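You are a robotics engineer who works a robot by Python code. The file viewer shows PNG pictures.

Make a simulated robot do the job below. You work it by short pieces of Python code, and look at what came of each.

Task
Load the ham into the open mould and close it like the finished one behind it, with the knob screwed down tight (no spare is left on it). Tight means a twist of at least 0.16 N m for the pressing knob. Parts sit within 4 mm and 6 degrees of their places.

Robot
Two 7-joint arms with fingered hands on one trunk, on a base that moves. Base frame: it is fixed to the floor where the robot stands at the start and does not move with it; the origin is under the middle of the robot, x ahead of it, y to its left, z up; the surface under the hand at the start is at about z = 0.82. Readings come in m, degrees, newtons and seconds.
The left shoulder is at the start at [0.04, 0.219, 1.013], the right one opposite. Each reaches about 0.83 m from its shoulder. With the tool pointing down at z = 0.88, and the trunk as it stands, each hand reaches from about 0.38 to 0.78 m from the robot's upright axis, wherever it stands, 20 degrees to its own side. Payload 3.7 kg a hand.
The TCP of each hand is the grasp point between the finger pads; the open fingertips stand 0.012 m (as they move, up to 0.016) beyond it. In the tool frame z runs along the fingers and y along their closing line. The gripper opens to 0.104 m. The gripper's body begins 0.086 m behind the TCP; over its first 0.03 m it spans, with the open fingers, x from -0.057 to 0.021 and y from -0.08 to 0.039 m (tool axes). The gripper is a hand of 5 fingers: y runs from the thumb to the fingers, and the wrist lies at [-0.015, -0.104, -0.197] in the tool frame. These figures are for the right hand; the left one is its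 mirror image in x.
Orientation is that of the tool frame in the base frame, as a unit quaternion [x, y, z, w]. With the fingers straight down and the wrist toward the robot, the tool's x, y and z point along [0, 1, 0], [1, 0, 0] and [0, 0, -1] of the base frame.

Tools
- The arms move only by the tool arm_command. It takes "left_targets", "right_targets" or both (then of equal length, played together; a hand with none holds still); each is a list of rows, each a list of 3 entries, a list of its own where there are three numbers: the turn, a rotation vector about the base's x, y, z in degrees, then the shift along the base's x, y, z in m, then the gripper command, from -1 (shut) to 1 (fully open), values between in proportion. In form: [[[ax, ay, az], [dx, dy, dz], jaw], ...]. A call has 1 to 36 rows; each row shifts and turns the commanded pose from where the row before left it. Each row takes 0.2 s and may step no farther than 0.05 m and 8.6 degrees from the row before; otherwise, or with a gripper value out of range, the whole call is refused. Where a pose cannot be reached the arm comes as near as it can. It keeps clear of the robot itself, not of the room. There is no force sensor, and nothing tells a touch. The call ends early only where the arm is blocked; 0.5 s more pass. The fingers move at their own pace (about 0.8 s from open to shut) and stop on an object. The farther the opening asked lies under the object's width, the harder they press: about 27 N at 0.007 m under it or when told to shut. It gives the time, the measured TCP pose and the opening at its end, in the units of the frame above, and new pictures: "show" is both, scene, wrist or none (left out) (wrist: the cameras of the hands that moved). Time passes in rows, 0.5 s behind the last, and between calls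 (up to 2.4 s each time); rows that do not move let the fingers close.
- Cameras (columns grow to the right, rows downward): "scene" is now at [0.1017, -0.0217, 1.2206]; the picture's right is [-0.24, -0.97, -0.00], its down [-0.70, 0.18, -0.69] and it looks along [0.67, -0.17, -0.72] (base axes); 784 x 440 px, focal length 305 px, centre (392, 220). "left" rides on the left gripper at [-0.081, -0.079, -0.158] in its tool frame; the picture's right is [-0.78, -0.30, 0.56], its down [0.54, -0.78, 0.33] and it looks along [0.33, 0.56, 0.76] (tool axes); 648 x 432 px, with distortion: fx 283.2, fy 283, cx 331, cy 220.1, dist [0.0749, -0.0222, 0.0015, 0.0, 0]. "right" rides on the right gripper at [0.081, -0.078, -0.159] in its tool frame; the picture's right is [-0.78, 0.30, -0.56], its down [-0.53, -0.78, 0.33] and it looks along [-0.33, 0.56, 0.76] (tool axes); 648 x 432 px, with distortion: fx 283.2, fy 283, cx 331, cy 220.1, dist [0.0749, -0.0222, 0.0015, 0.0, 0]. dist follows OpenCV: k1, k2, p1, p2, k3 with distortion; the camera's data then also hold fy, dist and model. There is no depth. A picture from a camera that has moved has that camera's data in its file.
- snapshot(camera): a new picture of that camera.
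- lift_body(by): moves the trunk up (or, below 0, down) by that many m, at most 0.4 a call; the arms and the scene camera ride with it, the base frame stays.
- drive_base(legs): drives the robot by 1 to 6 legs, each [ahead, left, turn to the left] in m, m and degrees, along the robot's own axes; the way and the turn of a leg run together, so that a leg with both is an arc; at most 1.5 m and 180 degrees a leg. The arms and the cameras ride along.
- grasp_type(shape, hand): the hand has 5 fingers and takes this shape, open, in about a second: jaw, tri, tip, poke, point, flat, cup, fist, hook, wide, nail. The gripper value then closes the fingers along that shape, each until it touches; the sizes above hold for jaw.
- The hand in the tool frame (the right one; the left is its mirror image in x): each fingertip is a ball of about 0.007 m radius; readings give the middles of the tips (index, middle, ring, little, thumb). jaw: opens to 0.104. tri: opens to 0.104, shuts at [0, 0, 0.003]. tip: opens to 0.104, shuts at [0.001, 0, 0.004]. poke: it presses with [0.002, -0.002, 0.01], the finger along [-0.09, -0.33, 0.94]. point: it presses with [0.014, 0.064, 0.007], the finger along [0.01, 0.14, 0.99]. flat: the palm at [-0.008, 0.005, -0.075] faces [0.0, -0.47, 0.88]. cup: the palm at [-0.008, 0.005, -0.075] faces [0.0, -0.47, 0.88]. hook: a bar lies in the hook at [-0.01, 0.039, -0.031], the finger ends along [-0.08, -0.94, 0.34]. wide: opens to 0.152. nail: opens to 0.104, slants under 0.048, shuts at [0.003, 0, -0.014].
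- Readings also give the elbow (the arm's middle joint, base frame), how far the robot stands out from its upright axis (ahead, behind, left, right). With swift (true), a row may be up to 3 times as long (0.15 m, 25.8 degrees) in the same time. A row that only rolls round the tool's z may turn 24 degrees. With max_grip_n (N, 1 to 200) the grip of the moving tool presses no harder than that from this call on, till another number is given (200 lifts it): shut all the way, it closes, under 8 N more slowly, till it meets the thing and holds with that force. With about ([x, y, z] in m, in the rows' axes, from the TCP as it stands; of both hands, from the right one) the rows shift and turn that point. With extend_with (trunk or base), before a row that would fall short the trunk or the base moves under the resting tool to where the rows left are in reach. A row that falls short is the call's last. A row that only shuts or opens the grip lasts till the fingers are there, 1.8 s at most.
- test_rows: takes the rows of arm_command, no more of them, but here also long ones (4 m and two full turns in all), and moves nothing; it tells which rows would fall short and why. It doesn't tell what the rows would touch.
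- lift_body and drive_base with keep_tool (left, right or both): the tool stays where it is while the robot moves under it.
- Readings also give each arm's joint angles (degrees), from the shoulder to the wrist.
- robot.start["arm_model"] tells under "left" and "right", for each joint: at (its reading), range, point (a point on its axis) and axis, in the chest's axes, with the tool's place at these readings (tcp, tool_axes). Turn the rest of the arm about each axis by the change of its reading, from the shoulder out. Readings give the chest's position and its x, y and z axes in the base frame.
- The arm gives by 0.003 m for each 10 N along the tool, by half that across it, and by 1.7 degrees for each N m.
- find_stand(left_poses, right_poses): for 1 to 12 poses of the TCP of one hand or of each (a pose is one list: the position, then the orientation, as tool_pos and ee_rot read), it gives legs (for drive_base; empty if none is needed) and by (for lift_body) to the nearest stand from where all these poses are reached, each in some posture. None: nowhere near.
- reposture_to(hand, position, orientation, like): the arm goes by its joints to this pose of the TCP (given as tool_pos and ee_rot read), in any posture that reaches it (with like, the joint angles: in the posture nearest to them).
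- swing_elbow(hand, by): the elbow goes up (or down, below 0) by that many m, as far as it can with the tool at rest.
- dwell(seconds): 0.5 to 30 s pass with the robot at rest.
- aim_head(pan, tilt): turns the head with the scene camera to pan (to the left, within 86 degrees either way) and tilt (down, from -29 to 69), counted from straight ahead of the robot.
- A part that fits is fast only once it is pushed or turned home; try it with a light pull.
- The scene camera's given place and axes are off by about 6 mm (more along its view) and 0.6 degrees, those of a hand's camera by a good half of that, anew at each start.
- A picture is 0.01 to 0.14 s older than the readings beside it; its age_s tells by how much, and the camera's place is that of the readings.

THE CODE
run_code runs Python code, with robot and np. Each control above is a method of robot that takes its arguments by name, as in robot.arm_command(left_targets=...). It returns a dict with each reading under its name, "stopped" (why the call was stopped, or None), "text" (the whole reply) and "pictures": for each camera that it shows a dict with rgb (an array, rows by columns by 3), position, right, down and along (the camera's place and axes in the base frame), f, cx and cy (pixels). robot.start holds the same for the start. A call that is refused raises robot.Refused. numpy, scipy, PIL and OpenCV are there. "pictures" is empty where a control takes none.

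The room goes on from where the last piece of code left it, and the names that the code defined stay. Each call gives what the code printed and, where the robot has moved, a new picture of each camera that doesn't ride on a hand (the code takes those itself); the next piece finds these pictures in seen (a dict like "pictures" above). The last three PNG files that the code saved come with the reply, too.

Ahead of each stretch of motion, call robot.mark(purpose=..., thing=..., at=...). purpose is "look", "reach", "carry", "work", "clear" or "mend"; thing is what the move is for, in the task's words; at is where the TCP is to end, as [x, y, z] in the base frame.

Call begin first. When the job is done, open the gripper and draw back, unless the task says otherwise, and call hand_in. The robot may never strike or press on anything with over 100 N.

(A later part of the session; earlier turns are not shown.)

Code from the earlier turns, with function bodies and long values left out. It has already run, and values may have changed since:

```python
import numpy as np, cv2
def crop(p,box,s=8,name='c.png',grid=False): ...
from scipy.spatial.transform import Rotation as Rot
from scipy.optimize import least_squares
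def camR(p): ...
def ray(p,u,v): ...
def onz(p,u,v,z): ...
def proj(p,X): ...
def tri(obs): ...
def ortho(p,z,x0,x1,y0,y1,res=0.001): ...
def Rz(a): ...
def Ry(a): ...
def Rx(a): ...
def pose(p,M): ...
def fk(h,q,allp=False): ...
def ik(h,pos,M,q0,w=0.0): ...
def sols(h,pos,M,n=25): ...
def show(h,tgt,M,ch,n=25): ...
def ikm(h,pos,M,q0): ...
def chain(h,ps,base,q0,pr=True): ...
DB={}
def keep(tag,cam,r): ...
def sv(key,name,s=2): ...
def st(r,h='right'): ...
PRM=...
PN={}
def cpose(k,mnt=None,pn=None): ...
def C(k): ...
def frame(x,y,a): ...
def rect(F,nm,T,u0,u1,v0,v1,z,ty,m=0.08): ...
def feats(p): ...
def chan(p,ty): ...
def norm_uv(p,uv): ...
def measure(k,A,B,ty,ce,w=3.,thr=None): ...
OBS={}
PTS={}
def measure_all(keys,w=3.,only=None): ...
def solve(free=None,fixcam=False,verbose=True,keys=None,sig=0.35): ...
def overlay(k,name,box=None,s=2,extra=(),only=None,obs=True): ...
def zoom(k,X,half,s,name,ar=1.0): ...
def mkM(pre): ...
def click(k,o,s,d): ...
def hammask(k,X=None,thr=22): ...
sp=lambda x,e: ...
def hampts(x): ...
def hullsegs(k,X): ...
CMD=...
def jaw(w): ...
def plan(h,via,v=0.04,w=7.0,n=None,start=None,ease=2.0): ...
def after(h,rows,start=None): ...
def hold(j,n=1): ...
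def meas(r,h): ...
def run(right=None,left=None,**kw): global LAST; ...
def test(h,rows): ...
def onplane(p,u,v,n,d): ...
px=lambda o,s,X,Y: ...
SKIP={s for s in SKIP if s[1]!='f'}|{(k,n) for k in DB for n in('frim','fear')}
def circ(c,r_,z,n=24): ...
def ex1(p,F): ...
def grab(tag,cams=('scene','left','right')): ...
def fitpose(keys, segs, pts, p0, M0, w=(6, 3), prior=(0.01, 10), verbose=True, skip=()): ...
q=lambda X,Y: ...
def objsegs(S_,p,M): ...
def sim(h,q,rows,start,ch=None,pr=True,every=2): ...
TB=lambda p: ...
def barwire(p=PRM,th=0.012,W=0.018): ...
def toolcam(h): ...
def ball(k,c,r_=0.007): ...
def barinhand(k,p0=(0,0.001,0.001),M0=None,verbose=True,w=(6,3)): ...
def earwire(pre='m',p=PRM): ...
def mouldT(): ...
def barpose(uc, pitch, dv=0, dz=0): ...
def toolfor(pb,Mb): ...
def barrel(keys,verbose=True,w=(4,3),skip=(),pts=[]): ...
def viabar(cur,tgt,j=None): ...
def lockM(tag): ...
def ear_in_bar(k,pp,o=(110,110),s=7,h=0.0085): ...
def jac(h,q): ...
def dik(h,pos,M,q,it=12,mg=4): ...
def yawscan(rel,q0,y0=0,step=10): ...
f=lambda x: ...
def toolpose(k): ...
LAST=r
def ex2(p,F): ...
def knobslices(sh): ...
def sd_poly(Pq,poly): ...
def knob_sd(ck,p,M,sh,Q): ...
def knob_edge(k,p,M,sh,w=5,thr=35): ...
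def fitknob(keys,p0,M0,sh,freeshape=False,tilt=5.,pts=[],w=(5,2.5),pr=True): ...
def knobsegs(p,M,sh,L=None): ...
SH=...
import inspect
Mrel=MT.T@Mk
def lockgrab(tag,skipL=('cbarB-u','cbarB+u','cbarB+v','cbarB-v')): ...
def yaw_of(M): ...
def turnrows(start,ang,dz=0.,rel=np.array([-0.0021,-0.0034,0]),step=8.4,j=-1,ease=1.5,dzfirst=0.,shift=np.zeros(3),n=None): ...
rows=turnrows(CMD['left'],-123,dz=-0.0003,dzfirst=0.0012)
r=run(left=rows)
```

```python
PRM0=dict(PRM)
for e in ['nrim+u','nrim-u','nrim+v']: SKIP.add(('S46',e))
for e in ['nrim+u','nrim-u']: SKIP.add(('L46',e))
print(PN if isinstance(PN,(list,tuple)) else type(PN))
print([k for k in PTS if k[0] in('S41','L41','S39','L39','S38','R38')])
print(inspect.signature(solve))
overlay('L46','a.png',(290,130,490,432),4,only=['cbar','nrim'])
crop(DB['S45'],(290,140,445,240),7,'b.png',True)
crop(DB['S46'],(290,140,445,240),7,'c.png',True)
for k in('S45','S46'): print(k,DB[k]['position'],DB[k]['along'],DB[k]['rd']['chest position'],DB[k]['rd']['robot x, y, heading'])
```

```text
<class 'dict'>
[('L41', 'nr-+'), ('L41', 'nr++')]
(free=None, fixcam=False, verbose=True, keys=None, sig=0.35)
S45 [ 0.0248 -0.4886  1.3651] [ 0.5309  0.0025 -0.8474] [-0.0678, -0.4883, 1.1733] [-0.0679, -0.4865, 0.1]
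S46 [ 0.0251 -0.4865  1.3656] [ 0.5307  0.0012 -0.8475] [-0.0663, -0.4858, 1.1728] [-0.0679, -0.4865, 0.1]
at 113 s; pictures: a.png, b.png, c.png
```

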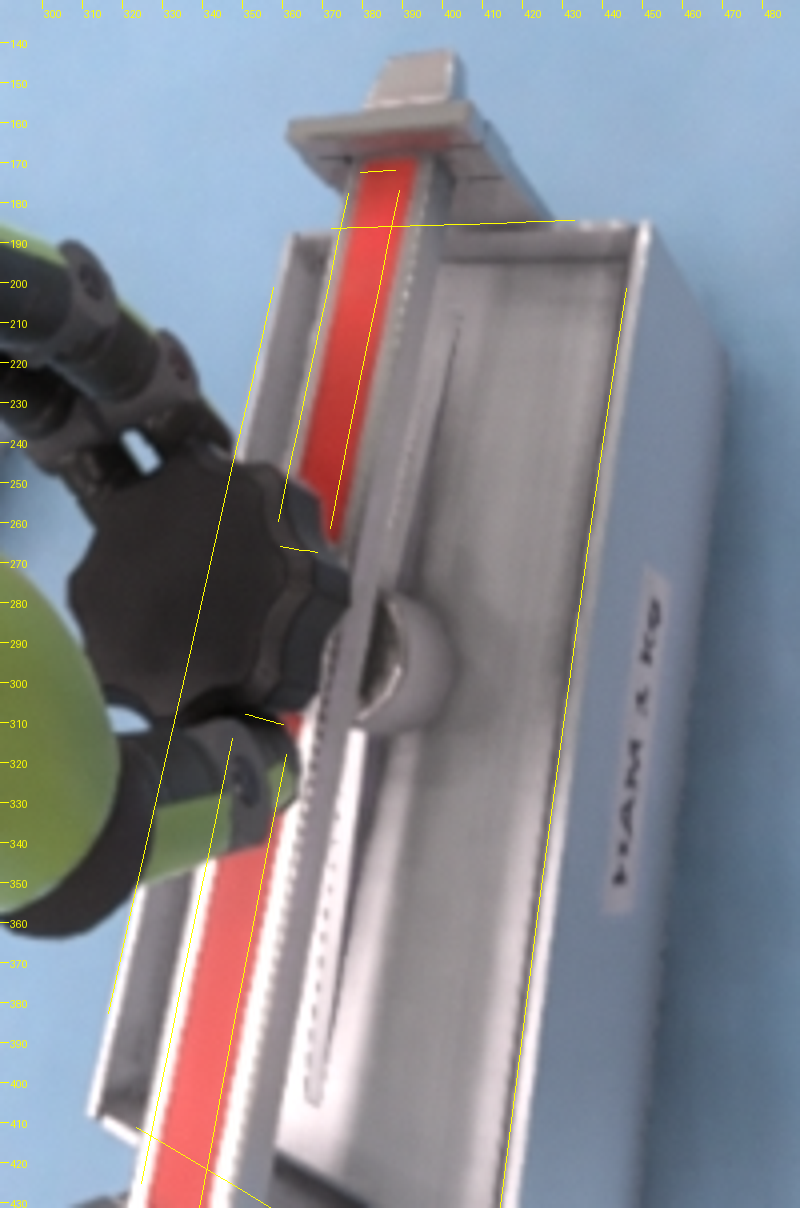

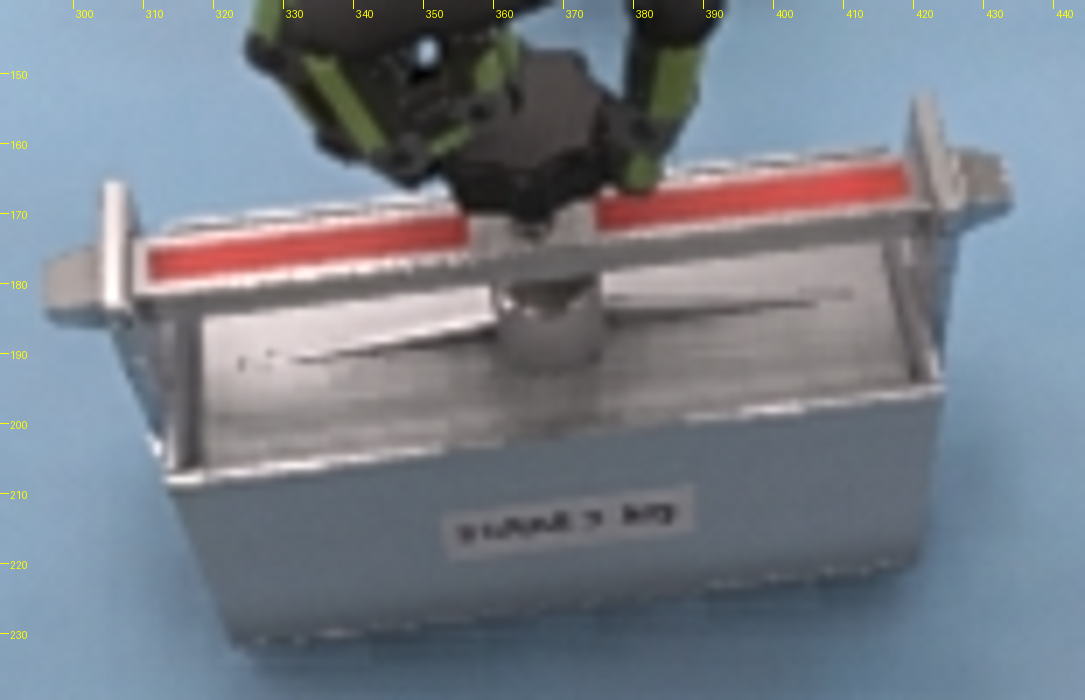

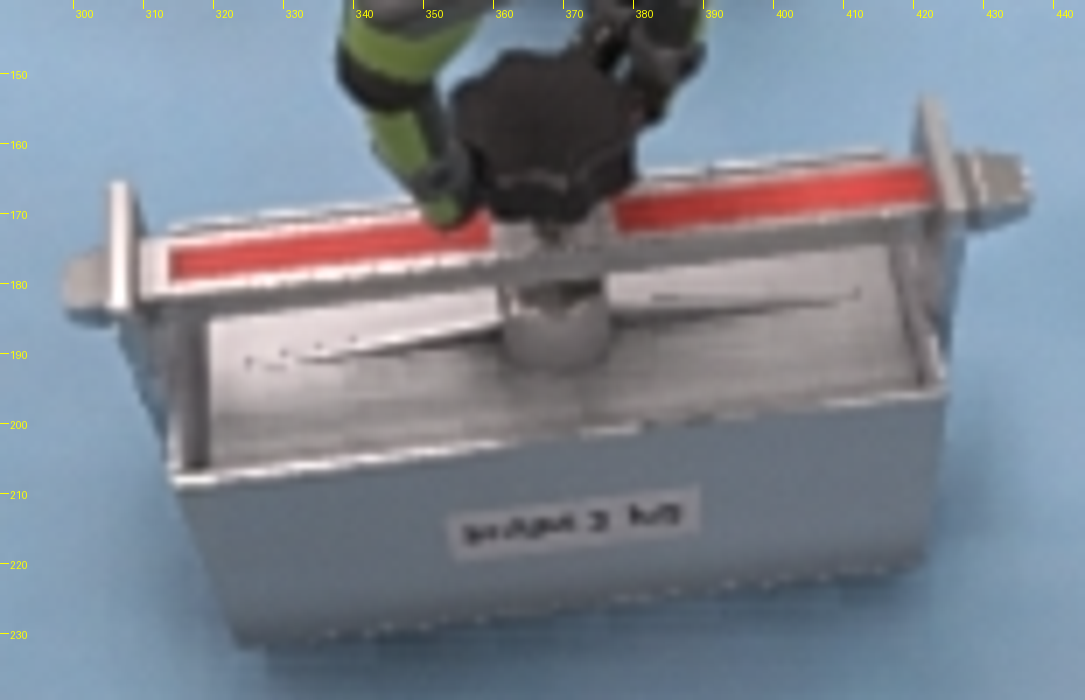

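```python
from PIL import Image
def tiles(k,pts,half=10,s=20,name='a.png'):
    ims=[]
    for u,v in pts:
        u,v=int(u),int(v); crop(DB[k],(u-half,v-half,u+half,v+half),s,'_t.png',True); ims.append(Image.open('_t.png').copy()); print('origin',u-half,v-half)
    W=sum(i.width for i in ims); o=Image.new('RGB',(W,ims[0].height)); x=0
    for i in ims: o.paste(i,(x,0)); x+=i.width
    o.save(name); import os; os.remove('_t.png')
tiles('L46',[(363,189),(449,187),(315,407)])
```

```text
origin 353 179
origin 439 177
origin 305 397
at 113 s; pictures: a.png
```

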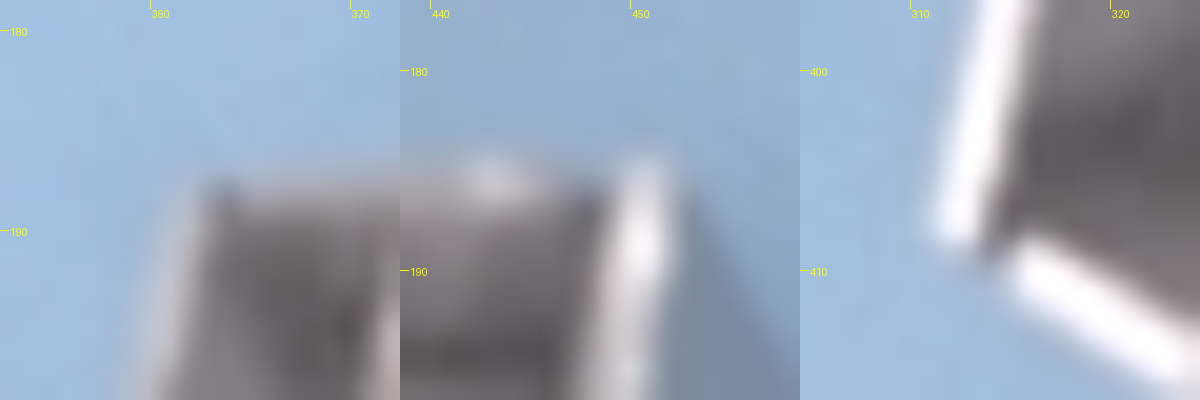

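```python
click('L46',(353,179),20,{'nr++':(185,178)}); click('L46',(439,177),20,{'nr+-':(272,158)}); click('L46',(305,397),20,{'nr-+':(130,238)})
from scipy.ndimage import map_coordinates as mc, gaussian_filter as gf
def shift(k0,k1,box,ch=None,x0=(0,0)):
    f=(lambda k: DB[k]['rgb'].astype(float).mean(2)) if ch is None else (lambda k: DB[k]['rgb'][...,0].astype(float)-DB[k]['rgb'][...,1])
    A,B=gf(f(k0),.8),gf(f(k1),.8); Y,X=np.mgrid[box[1]:box[3],box[0]:box[2]]; a=A[Y,X].ravel(); a=(a-a.mean())/a.std()
    def g(x):
        b=mc(B,[Y.ravel()+x[1],X.ravel()+x[0]],order=3,prefilter=False) ; return (b-b.mean())/b.std()-a
    A2=mc(A,[Y.ravel()+0.,X.ravel()+0.],order=3,prefilter=False); a=(A2-A2.mean())/A2.std()
    return least_squares(g,np.array(x0,float)+.01,diff_step=None,x_scale=1,loss='soft_l1',f_scale=.3).x
def gauge(k,k0='S45'):
    m=shift(k0,k,(349,205,393,223)); m2=shift(k0,k,(308,203,330,234)); m3=shift(k0,k,(410,192,428,224))
    b=shift(k0,k,(308,171,325,183),'r',x0=m); lid=shift(k0,k,(356,184,380,196),x0=m)
    mm=(m+m2+m3)/3
    print(k,'mould',m.round(2),m2.round(2),m3.round(2),'bar',b.round(2),'lid',lid.round(2),' -> bar along %.1f mm (+right), bar dv %.2f px; lid moved %.1f mm, dv %.2f px'%((b[0]-mm[0])*1.82-0.9,b[1]-mm[1],(lid[0]-mm[0])*1.9,lid[1]-mm[1]))
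    return (b[0]-mm[0])*1.82-0.9
for k in('S41','S42','S43','S44','S46'): gauge(k)
for e in ('cbarA+u','cbarA-u','cbarB+u','cbarB-u','cbarB+v','cbarB-v','cbarA+v','cbarA-v'): SKIP.add(('L46',e))
for w in (4,2.5):
    measure_all(['L46'],w,only=['nrim']); solve(free=[],fixcam=True,keys=['L46'],verbose=False)
pT,MT=toolpose('L46'); print('tool',pT,'vs cmd',np.round((pT-CMD['left'][0])*1000,1),np.round(Rot.from_matrix(MT@CMD['left'][1].T).as_rotvec(degrees=True),2))
pk,Mk,sh,Qs=fitknob(['L46'],pT+MT@[-0.0021,-0.0034,-0.0053],MT@Mrel,SH,w=(2,),tilt=0.7)
print('rel',MT.T@(pk-pT))
overlay('L46','a.png',(290,130,490,432),4,only=['cbar','nrim'],extra=knobsegs(pk,Mk,SH,0.0465))
```

```text
S41 mould [0.55 0.68] [0.33 0.54] [0.5  0.54] bar [0.41 0.52] lid [0.42 0.39]  -> bar along -1.0 mm (+right), bar dv -0.07 px; lid moved -0.1 mm, dv -0.20 px
S42 mould [0.   0.25] [0.08 0.22] [0.27 0.21] bar [-0.29  0.13] lid [-0.38  0.2 ]  -> bar along -1.6 mm (+right), bar dv -0.10 px; lid moved -0.9 mm, dv -0.03 px
S43 mould [0.04 0.16] [0.11 0.21] [0.29 0.24] bar [-0.16  0.13] lid [-0.1   0.14]  -> bar along -1.5 mm (+right), bar dv -0.08 px; lid moved -0.5 mm, dv -0.07 px
S44 mould [0.08 0.15] [0.08 0.22] [0.15 0.25] bar [-0.05  0.11] lid [-0.07  0.14]  -> bar along -1.2 mm (+right), bar dv -0.10 px; lid moved -0.3 mm, dv -0.07 px
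S46 mould [0.86 0.23] [0.71 0.28] [0.7  0.14] bar [ 2.73 -0.07] lid [0.41 0.06]  -> bar along 2.7 mm (+right), bar dv -0.29 px; lid moved -0.7 mm, dv -0.16 px
tool [ 0.3876 -0.4389  0.9759] vs cmd [ 0.  -3.6  1.8] [ 0.04 -0.39  0.15]
{'L46': 48} med 0.29 p [ 0.3842 -0.4379  0.9797] axis [-0.0111  0.0059  0.9999] phase -159.9 sd [0.44 0.14 0.72 0.65 0.78 0.7 ]
rel [-0.0017 -0.0031 -0.0038]
at 113 s; pictures: a.png
```

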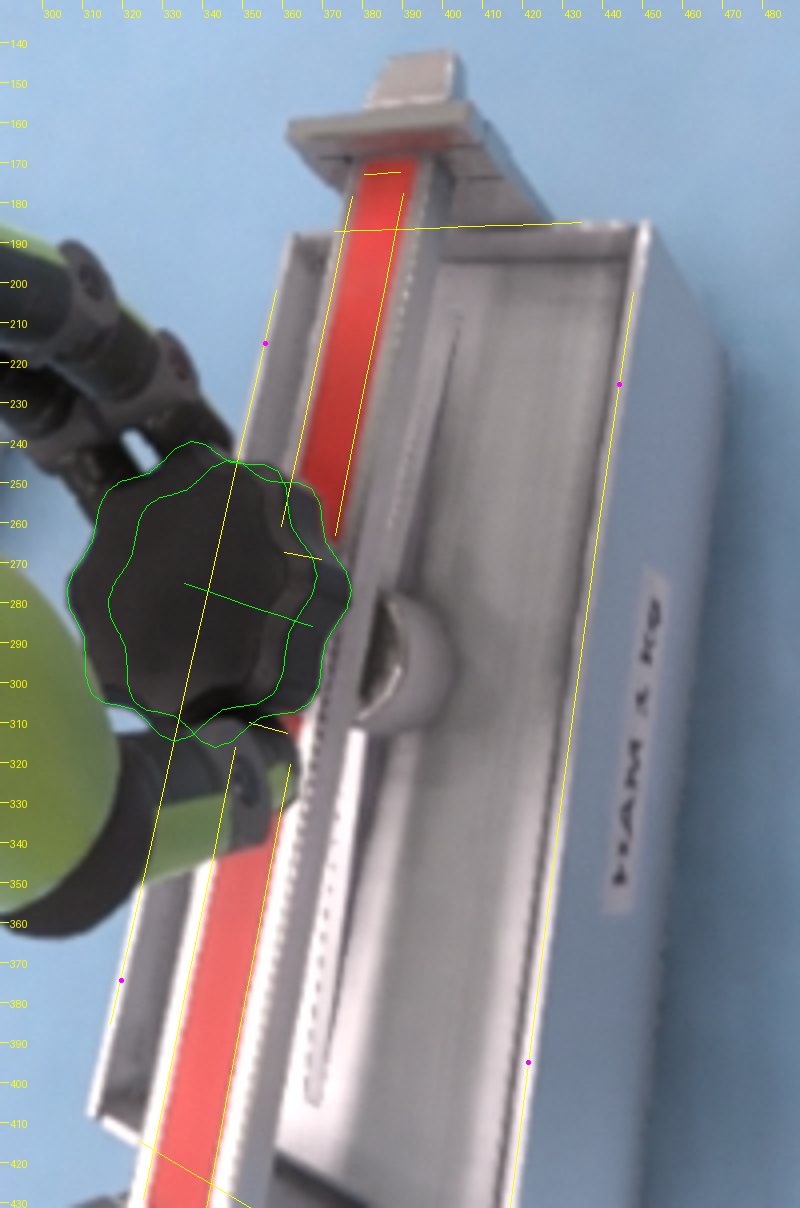

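```python
U=np.array([np.cos(np.radians(PRM['na'])),np.sin(np.radians(PRM['na'])),0]); V=np.array([-U[1],U[0],0])
def setbar(al):
    PRM['cx'],PRM['cy']=(np.array([PRM0['cx'],PRM0['cy']])+(al+0.9)*1e-3*U[:2])
setbar(2.9)
for e in ('cbarA+v','cbarA-v','cbarB+v','cbarB-v'): SKIP.discard(('L46',e))
for w in (3,2.):
    measure_all(['L46','S46'],w,only=['nrim','cbar']); solve(free=[],fixcam=True,keys=['L46','S46'],verbose=False)
pT,MT=toolpose('L46'); print('tool',pT,'vs cmd',np.round((pT-CMD['left'][0])*1000,1))
pk,Mk,sh,Qs=fitknob(['L46','S46'],pT+MT@[-0.0021,-0.0034,-0.0053],MT@Mrel,SH,w=(2,),tilt=0.7)
print('rel',MT.T@(pk-pT),'bar',PRM['cx'],PRM['cy'])
overlay('L46','a.png',(290,130,490,432),4,only=['cbar','nrim'],extra=knobsegs(pk,Mk,SH,0.0465))
overlay('S46','b.png',(335,135,395,195),16,extra=knobsegs(pk,Mk,SH,0.0465),only=['cbar'])
```

```text
tool [ 0.3876 -0.4383  0.9771] vs cmd [ 0.1 -3.   3. ]
{'L46': 48, 'S46': 50} med 0.26 p [ 0.3841 -0.4374  0.9812] axis [-0.0077  0.0103  0.9999] phase -159.9 sd [0.4  0.13 0.6  0.7  0.63 0.66]
rel [-0.0018 -0.0031 -0.0042] bar 0.3838883448787269 -0.4380906039020123
at 113 s; pictures: a.png, b.png
```

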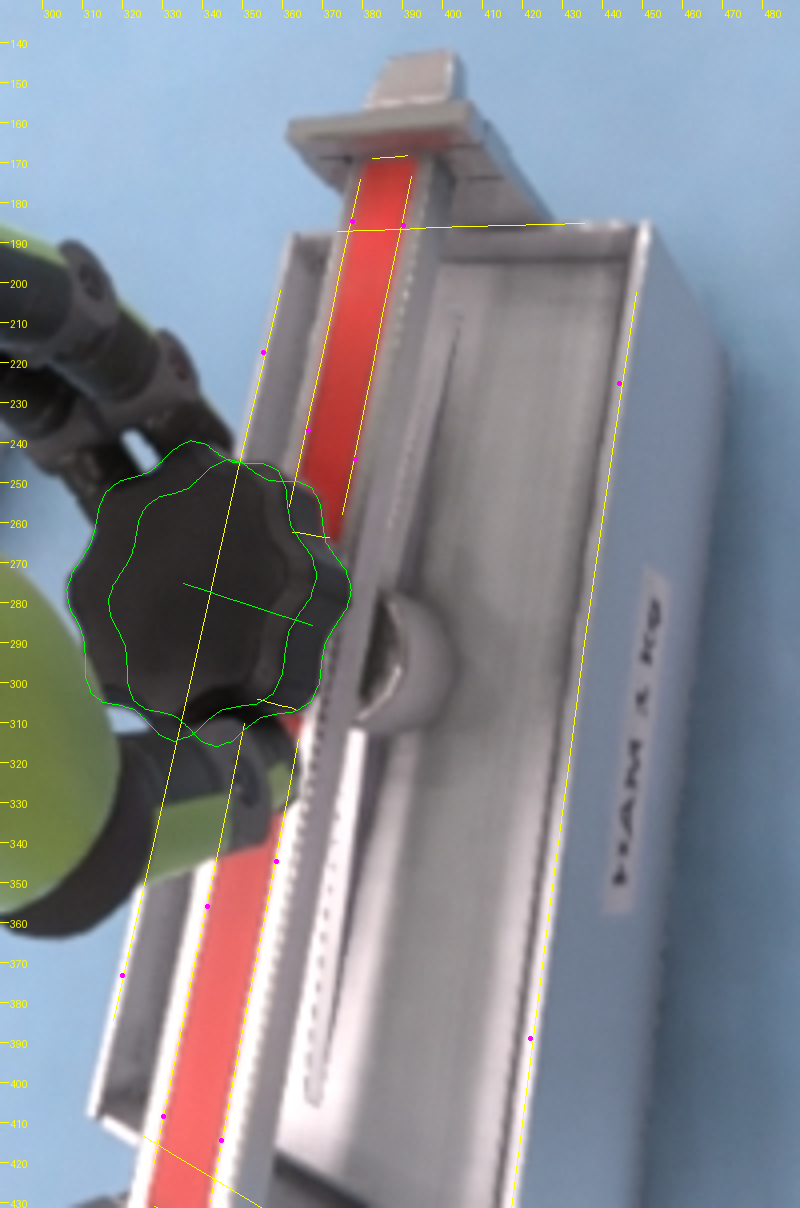

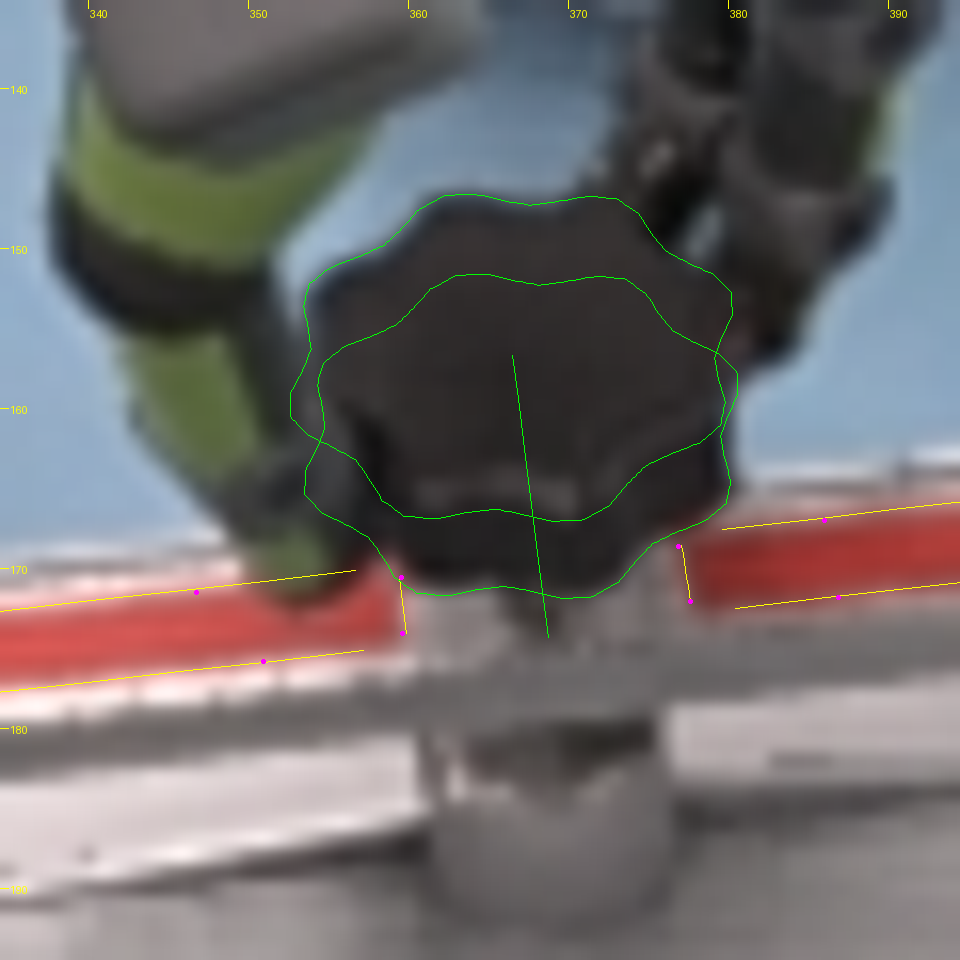

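```python
REL=np.array([-0.0026,-0.0014,0])
rows=turnrows(CMD['left'],-145,dz=-0.0008,rel=REL,shift=-U*0.0026); print(len(rows))
robot.mark(purpose='work',thing='pressing knob',at=[float(x) for x in after('left',rows)[0]])
r=run(left=rows)
grab('47',('scene','left'))
print(r['left_fingertips']); al=gauge('S47'); setbar(al)
overlay('L47','a.png',None,2,only=['cbar','nrim'])
overlay('S47','b.png',(290,120,445,240),7,only=['cbar','nrim'])
```

```text
19
t 117.1 stopped None left [0.3808, -0.4381, 0.9759] [  0.48  -0.24 169.77] open 0.0324 q [93.1, 6.6, -96.9, 60.1, 122.4, -112.8, -132.8] elb [0.2916, -0.2491, 1.1916]
   err mm [-1.7 -2.2  2.6] deg [ 0.19  0.31 -0.23]
["left joints allow a turn about the tool's z of: [40.0, -130.0]"]
[[-0.0094, 0.0254, 0.0034], [0.0089, 0.0227, 0.004], [0.0251, -0.0044, -0.0657], [0.0369, -0.0054, -0.0705], [0.0, -0.0288, 0.0035]]
S47 mould [0.24 1.27] [0.6  1.35] [0.23 1.2 ] bar [1.21 1.3 ] lid [0.31 1.19]  -> bar along 0.6 mm (+right), bar dv 0.03 px; lid moved -0.1 mm, dv -0.08 px
at 117 s; pictures: scene, a.png, b.png
```

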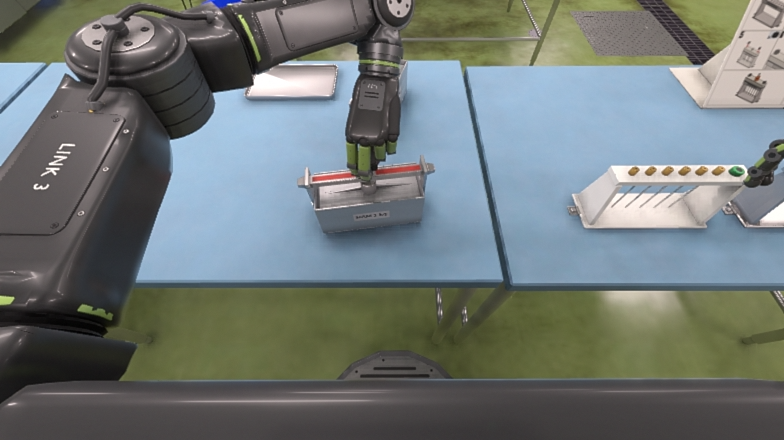

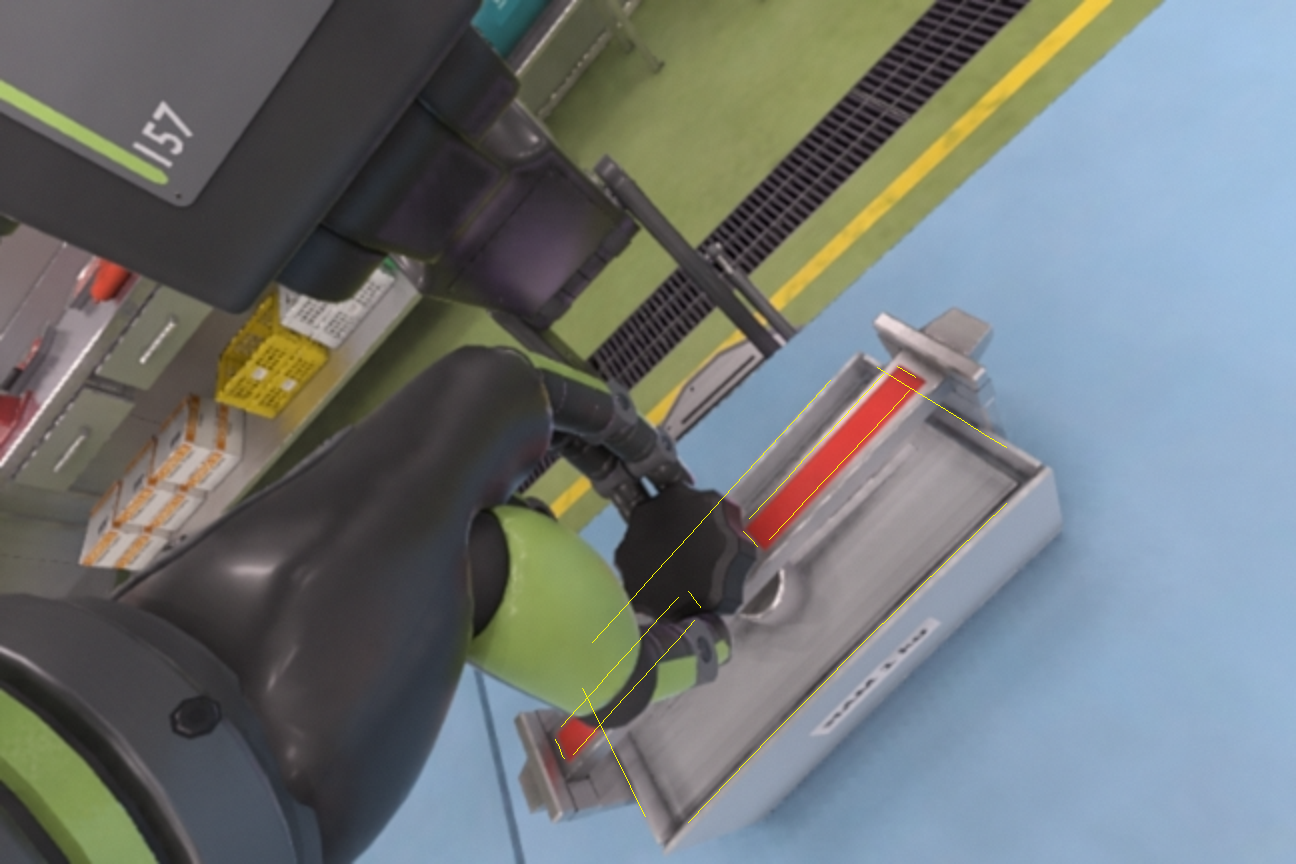

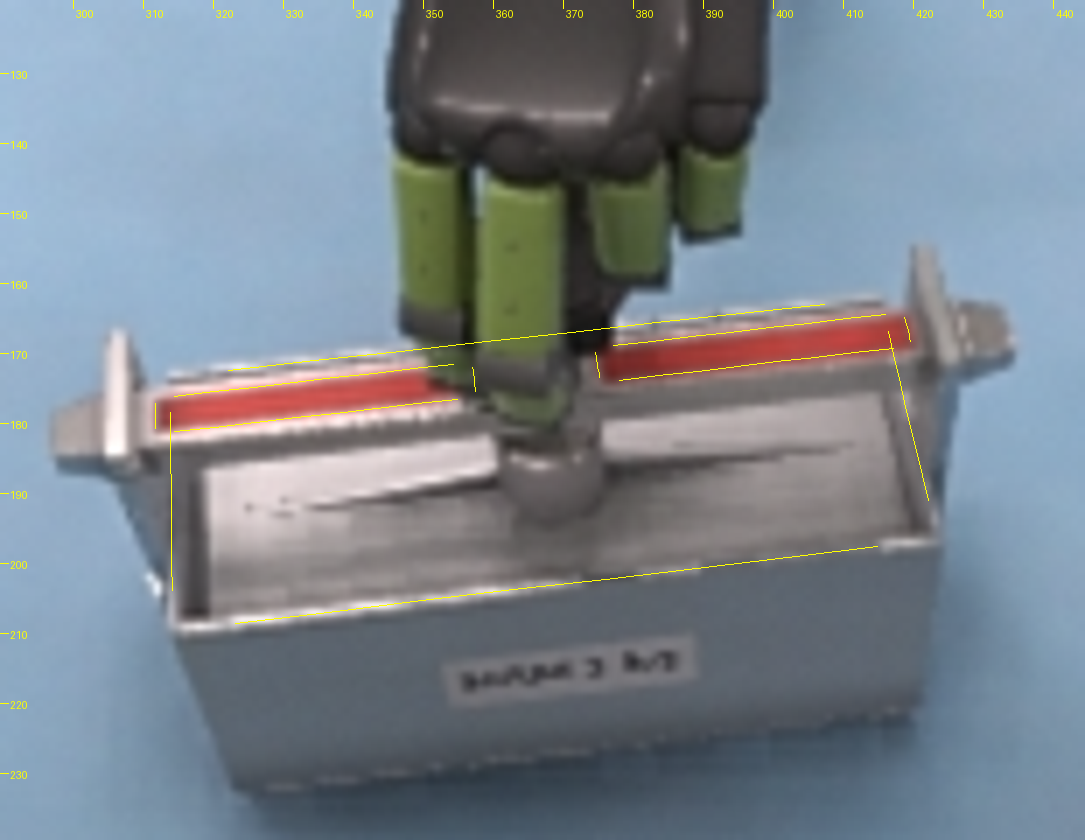

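```python
for e in ('nrim+u','nrim-u','nrim-v','cbarB+v','cbarB-v','cbarB-u'): pass
def occl(k,pT,MT):
    # skip edges hidden by the hand, judged by hand mask
    pass
print(sorted({k[1] for k in OBS if k[0]=='L46'}))
for e in ('nrim+u','nrim-u','nrim-v','cbarB+v','cbarB-v','cbarB-u','cbarB+u'): SKIP.add(('L47',e))
measure_all(['L47'],3,only=['nrim','cbar'])
overlay('L47','a.png',(240,140,540,432),4,only=['cbar','nrim'])
```

```text
['cbarA+v', 'cbarA-v', 'cbarB+v', 'cbarB-v', 'nrim+v', 'nrim-v']
at 117 s; pictures: a.png
```

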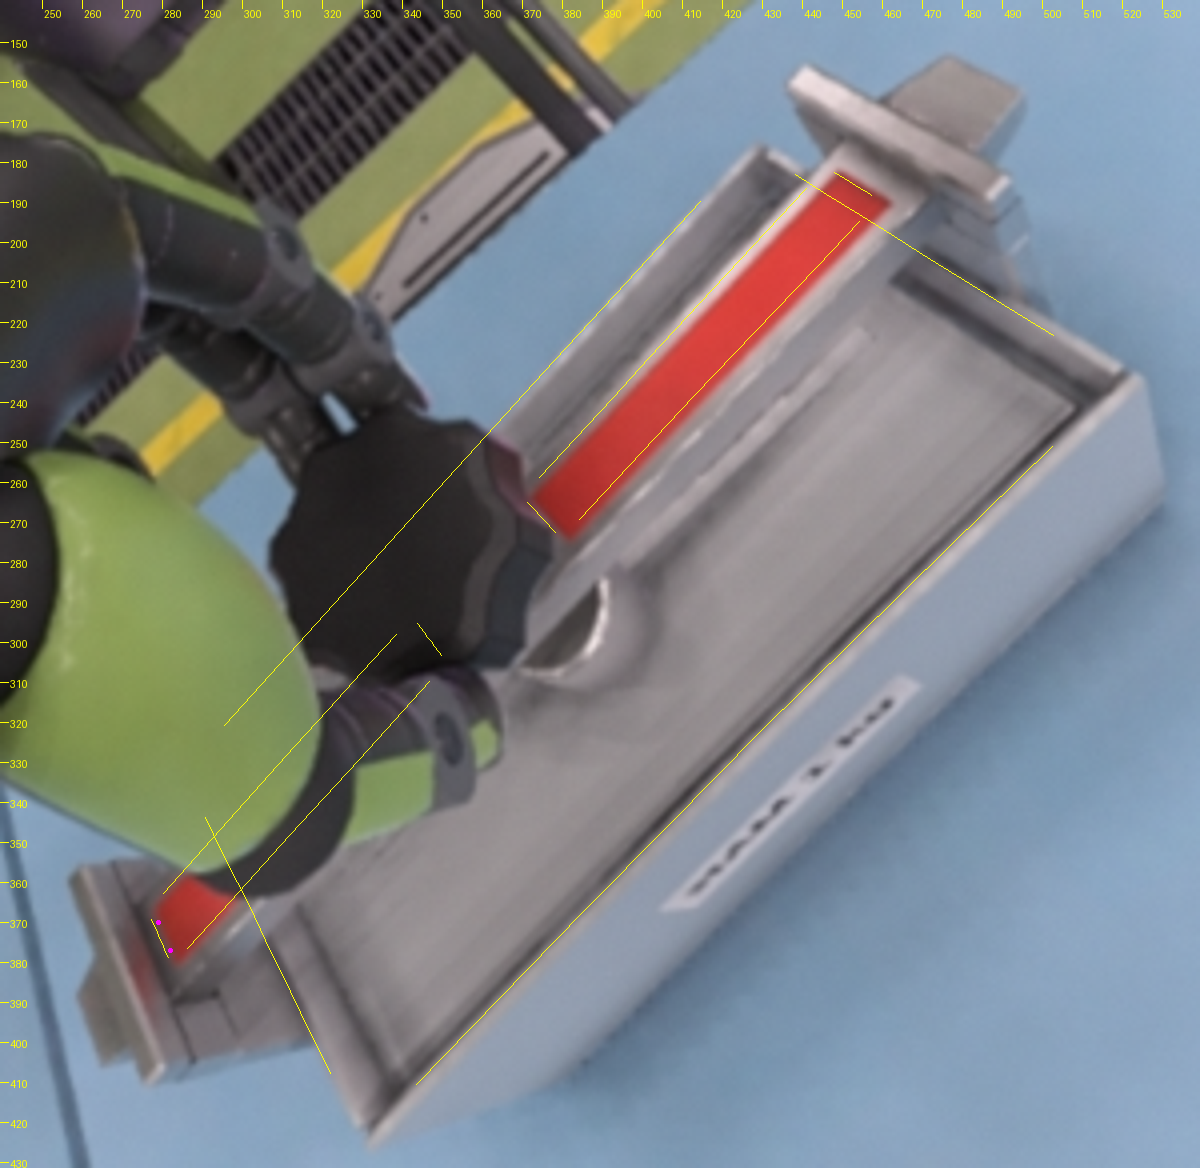

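```python
for e in ('cbarB+v','cbarB-v','cbarB-u','cbarB+u'): SKIP.discard(('L47',e))
for e in ('cbarA+v','cbarA-v','cbarA-u','nrim+v'): SKIP.add(('L47',e))
click('L47',(240,140),4,{'nr--':(758,144),'nr-+':(1141,374),'nr++':(369,1147)})
for w in (3,2.):
    measure_all(['L47'],w,only=['nrim','cbar']); solve(free=[],fixcam=True,keys=['L47'],verbose=False)
pT,MT=toolpose('L47'); print('tool',pT,'vs cmd',np.round((pT-CMD['left'][0])*1000,1),np.round(Rot.from_matrix(MT@CMD['left'][1].T).as_rotvec(degrees=True),2))
pk,Mk,sh,Qs=fitknob(['L47'],pT+MT@[-0.0021,-0.0034,-0.0045],MT@Mrel,SH,w=(2,),tilt=0.7)
print('rel',MT.T@(pk-pT),'bar',PRM['cx'],PRM['cy'])
for k in ('L42','L43','L44','L45','L46','L47'):
    print(k,shift('L44',k,(345,248,380,305)).round(2))
overlay('L47','a.png',(240,140,540,432),4,only=['cbar','nrim'],extra=knobsegs(pk,Mk,SH,0.0465))
```

```text
tool [ 0.3793 -0.4378  0.9759] vs cmd [-3.2 -1.9  2.7] [ 0.15  0.36 -0.11]
{'L47': 50} med 0.25 p [ 0.3828 -0.4364  0.9796] axis [ 0.0115 -0.0052  0.9999] phase 56.4 sd [0.35 0.26 0.66 0.66 0.73 0.66]
rel [-0.002  -0.0031 -0.0037] bar 0.38357623995094253 -0.4358562349514782
L42 [-0.91  0.12]
L43 [-0.02 -0.17]
L44 [-0. -0.]
L45 [-0.42  0.03]
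L46 [-1.31  0.14]
L47 [-0.31 -0.33]
at 117 s; pictures: a.png
```

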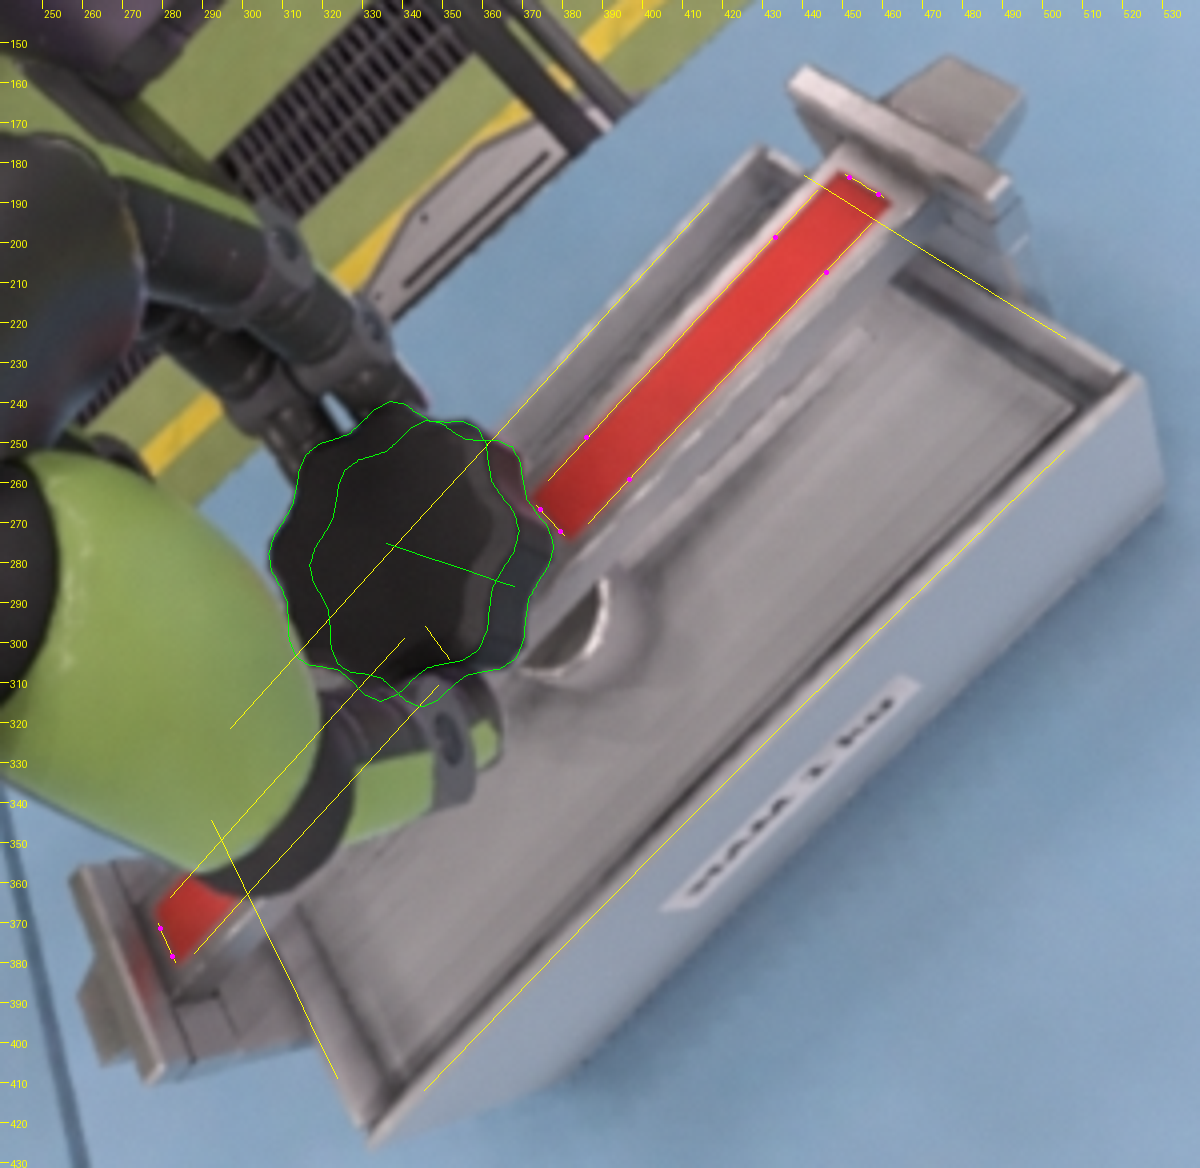

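```python
FK=np.array([PRM['fx'],PRM['fy'],0.9728])
c=[]
for k in DB:
    try:
        ck=C(k); uv=proj(ck,FK)[0]; d=FK-np.array(ck['position']); H,W=DB[k]['rgb'].shape[:2]
        if d@np.array(ck['along'])>0.4*np.linalg.norm(d) and 15<uv[0]<W-15 and 15<uv[1]<H-15: c.append((round(np.linalg.norm(d),3),k,uv.round(0),k in {a[0] for a in OBS}))
    except Exception as e: pass
c.sort(key=lambda x:x[0]); print(c[:24])
ims=[]
for d,k,uv,_ in c[:15]:
    h=int(0.05*290/d); u,v=uv.astype(int); im=Image.fromarray(DB[k]['rgb']).crop((u-h,v-h,u+h,v+h)).resize((240,240),Image.BICUBIC)
    from PIL import ImageDraw; ImageDraw.Draw(im).text((4,4),k,fill=(255,255,0)); ims.append(im)
o=Image.new('RGB',(1200,720))
for i,im in enumerate(ims): o.paste(im,(i%5*240,i//5*240))
o.save('a.png')
```

```text
[(np.float64(0.438), 'R11', array([476.,  61.]), False), (np.float64(0.438), 'R19', array([481.,  58.]), False), (np.float64(0.438), 'R20', array([482.,  58.]), True), (np.float64(0.439), 'R12', array([474.,  62.]), True), (np.float64(0.445), 'R32', array([456.,  71.]), False), (np.float64(0.445), 'R33', array([458.,  70.]), True), (np.float64(0.447), 'R25', array([416.,  71.]), True), (np.float64(0.447), 'R29', array([461.,  77.]), False), (np.float64(0.447), 'R31', array([460.,  73.]), False), (np.float64(0.449), 'R26', array([438.,  81.]), True), (np.float64(0.449), 'R30', array([461.,  76.]), False), (np.float64(0.454), 'R28', array([467.,  84.]), True), (np.float64(0.456), 'R18', array([436.,  95.]), False), (np.float64(0.464), 'L46', array([164., 198.]), True), (np.float64(0.466), 'R27', array([459., 104.]), True), (np.float64(0.469), 'R10', array([416., 110.]), True), (np.float64(0.488), 'R34', array([383., 131.]), True), (np.float64(0.591), 'R0', array([403., 163.]), True), (np.float64(0.646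), 'R2', array([354., 233.]), True), (np.float64(0.688), 'R1', array([353., 195.]), True), (np.float64(0.788), 'S0', array([520.,  62.]), True), (np.float64(0.79), 'S41', array([379.,  53.]), True), (np.float64(0.79), 'S42', array([378.,  53.]), True), (np.float64(0.79), 'S43', array([378.,  53.]), True)]
at 117 s; pictures: a.png
```

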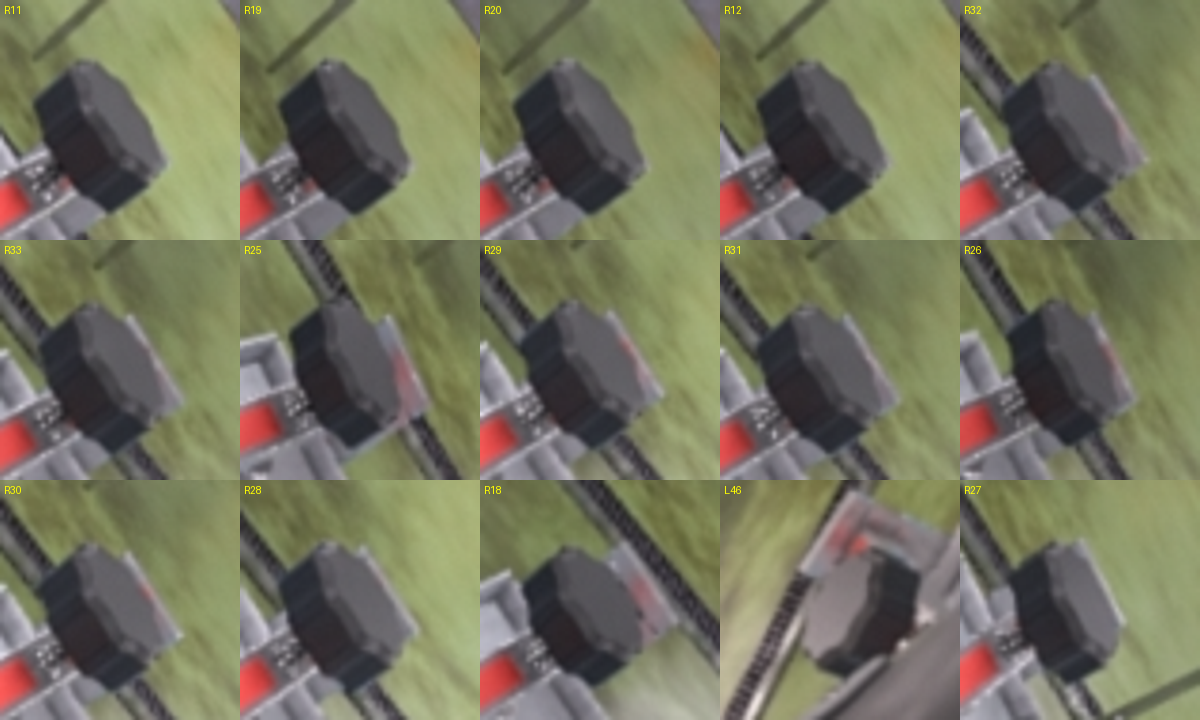

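```python
best=None
for ph in (0,15,30):
    p_,M_,_,Q_=fitknob(['R20','R12','R27','R10','R0','R2','S0','S46'],FK,Rz(ph),SH,w=(3,2),tilt=0.3)
overlay('R20','a.png',(452,30,512,90),12,extra=knobsegs(p_,M_,SH,0.0465),only=['far'])
overlay('S46','b.png',(355,35,405,85),14,extra=knobsegs(p_,M_,SH,0.0465),only=['far'])
```

```text
{'R20': 38, 'R12': 35, 'R27': 40, 'R10': 49, 'R0': 27, 'R2': 82, 'S0': 46, 'S46': 48} med 0.32 p [ 0.7065 -0.4516  0.9714] axis [-0.0145  0.0007  0.9999] phase 12.6 sd [0.39 0.18 0.23 0.26 0.52 0.91]
{'R20': 38, 'R12': 35, 'R27': 39, 'R10': 49, 'R0': 27, 'R2': 82, 'S0': 46, 'S46': 48} med 0.33 p [ 0.7066 -0.4516  0.9714] axis [-0.0134  0.002   0.9999] phase 12.3 sd [0.39 0.18 0.23 0.25 0.52 0.9 ]
{'R20': 37, 'R12': 35, 'R27': 39, 'R10': 48, 'R0': 27, 'R2': 82, 'S0': 46, 'S46': 48} med 0.32 p [ 0.7066 -0.4516  0.9714] axis [-0.0145  0.0027  0.9999] phase 12.2 sd [0.39 0.18 0.23 0.24 0.53 0.88]
at 117 s; pictures: a.png, b.png
```

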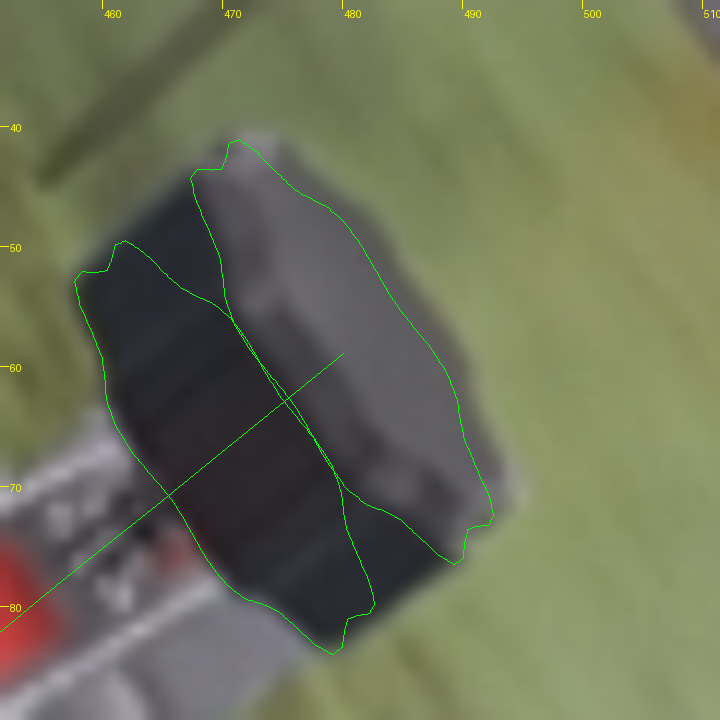

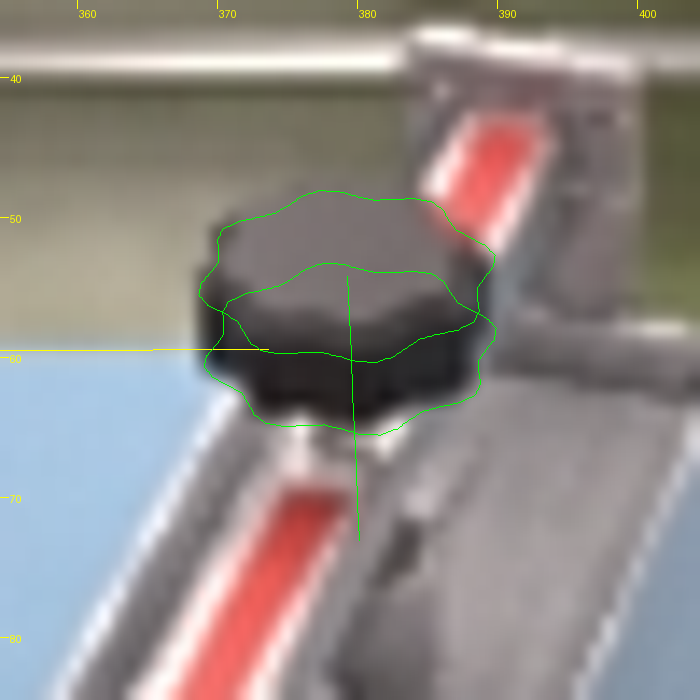

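```python
JO=jaw(0.072); print(JO)
def backrows(ang,dz,shift=np.zeros(3),step=18.):
    p0,M0,_=CMD['left']; ax=p0+M0@REL; M1=Rz(ang)@M0; p1=ax-M1@REL+shift; p1[2]=p0[2]
    rows=[[[0,0,0],[0,0,float(dz)],JO],[[0,0,0],[0,0,0],JO]]
    N=int(np.ceil(ang/step))
    while True:
        k=np.arange(N)+.5; sp_=np.minimum(1,np.minimum(k,N-k)/2.); s=sp_/sp_.sum()*ang
        if s.max()<=step: break
        N+=1
    d=(p1-p0)
    for i,a in enumerate(s):
        sh_=d/2 if i in(0,N-1) and a<8.5 else np.zeros(3)
        rows.append([[0,0,float(a)],sh_.tolist(),JO])
    return rows
rows=backrows(270,0.0026); print(len(rows),[round(r_[0][2],1) for r_ in rows]); print(after('left',rows)[0],yaw_of(after('left',rows)[1]))
test('left',rows)
```

```text
0.3846153846153846
19 [0, 0, 4.5, 13.5, 18.0, 18.0, 18.0, 18.0, 18.0, 18.0, 18.0, 18.0, 18.0, 18.0, 18.0, 18.0, 18.0, 13.5, 4.5]
[ 0.382  -0.4317  0.9759] 80.00000000000007
19 rows: every row is in reach
left fingertips at the last pose, as now bent (base frame): [[0.394, -0.411, 0.974], [0.376, -0.41, 0.974], [0.355, -0.434, 1.043], [0.343, -0.433, 1.048], [0.375, -0.463, 0.974]]
at 117 s; pictures: scene
```

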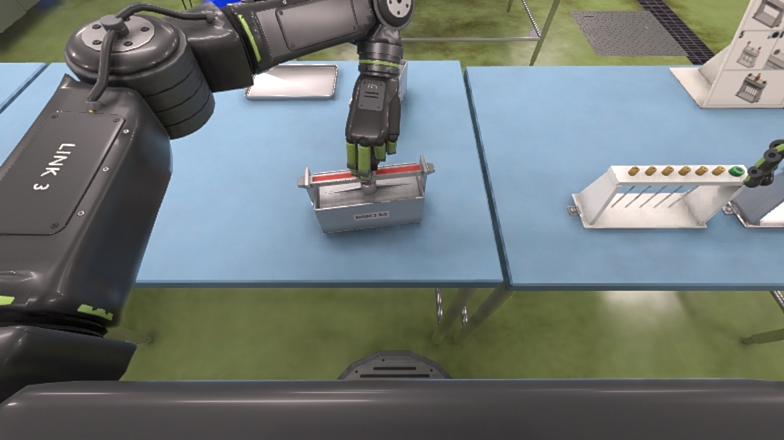

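```python
robot.mark(purpose='reach',thing='pressing knob',at=[float(x) for x in after('left',rows)[0]])
r=run(left=rows)
print(r['left_fingertips'])
grab('48',('scene','left')); al=gauge('S48'); setbar(al)
def lock(tag,skipL=('cbarB-u','cbarB+u','cbarB+v','cbarB-v')):
    for e in ['nrim+u','nrim-u','nrim+v']: SKIP.add(('S'+tag,e))
    for e in ('nrim+u','nrim-u')+tuple(skipL): SKIP.add(('L'+tag,e))
    for w in (4,2.5):
        measure_all(['L'+tag,'S'+tag],w,only=['cbar','nrim']); solve(free=[],fixcam=True,keys=['L'+tag,'S'+tag],verbose=False)
    pT,MT=toolpose('L'+tag); print('tool',pT,'vs cmd',np.round((pT-CMD['left'][0])*1000,1),np.round(Rot.from_matrix(MT@CMD['left'][1].T).as_rotvec(degrees=True),2))
    return pT,MT
pT,MT=lock('48')
pk,Mk,sh,Qs=fitknob(['L48','S48'],np.array([PRM['cx'],PRM['cy'],0.9805]),Rz(-34),SH,w=(3,2),tilt=0.5)
print('rel',MT.T@(pk-pT),'bar',PRM['cx'],PRM['cy'])
overlay('L48','a.png',(270,170,570,432),4,only=['cbar','nrim'],extra=knobsegs(pk,Mk,SH,0.0465))
overlay('S48','b.png',(335,135,395,195),16,extra=knobsegs(pk,Mk,SH,0.0465),only=['cbar'])
```

```text
t 121.5 stopped None left [0.3804, -0.4331, 0.9787] [ 0.26 -0.44 80.13] open 0.071 q [111.0, 2.8, -114.9, 90.3, 99.3, -102.5, 159.5] elb [0.2702, -0.2683, 1.2788]
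   err mm [-1.6 -1.4  2.8] deg [ 0.45 -0.15  0.13]
["left joints allow a turn about the tool's z of: [130.0, -40.0]"]
[[-0.0093, 0.0442, 0.004], [0.0094, 0.0432, 0.0039], [0.025, -0.0063, -0.0553], [0.0357, -0.0075, -0.062], [0.0005, -0.0435, 0.003]]
S48 mould [0.03 0.02] [ 0.05 -0.02] [ 0.32 -0.02] bar [ 0.59 -0.26] lid [ 0.06 -0.14]  -> bar along -0.1 mm (+right), bar dv -0.25 px; lid moved -0.1 mm, dv -0.14 px
tool [ 0.3817 -0.4314  0.9778] vs cmd [-0.3  0.3  2. ] [ 0.34 -0.09  0.23]
{'L48': 80, 'S48': 66} med 0.27 p [ 0.3836 -0.435   0.9805] axis [-0.0057 -0.002   1.    ] phase -33.1 sd [0.11 0.13 0.19 0.43 0.5  0.47]
rel [-0.0024 -0.0032 -0.0027] bar 0.383477735516921 -0.43515103862397986
at 122 s; pictures: scene, a.png, b.png
```

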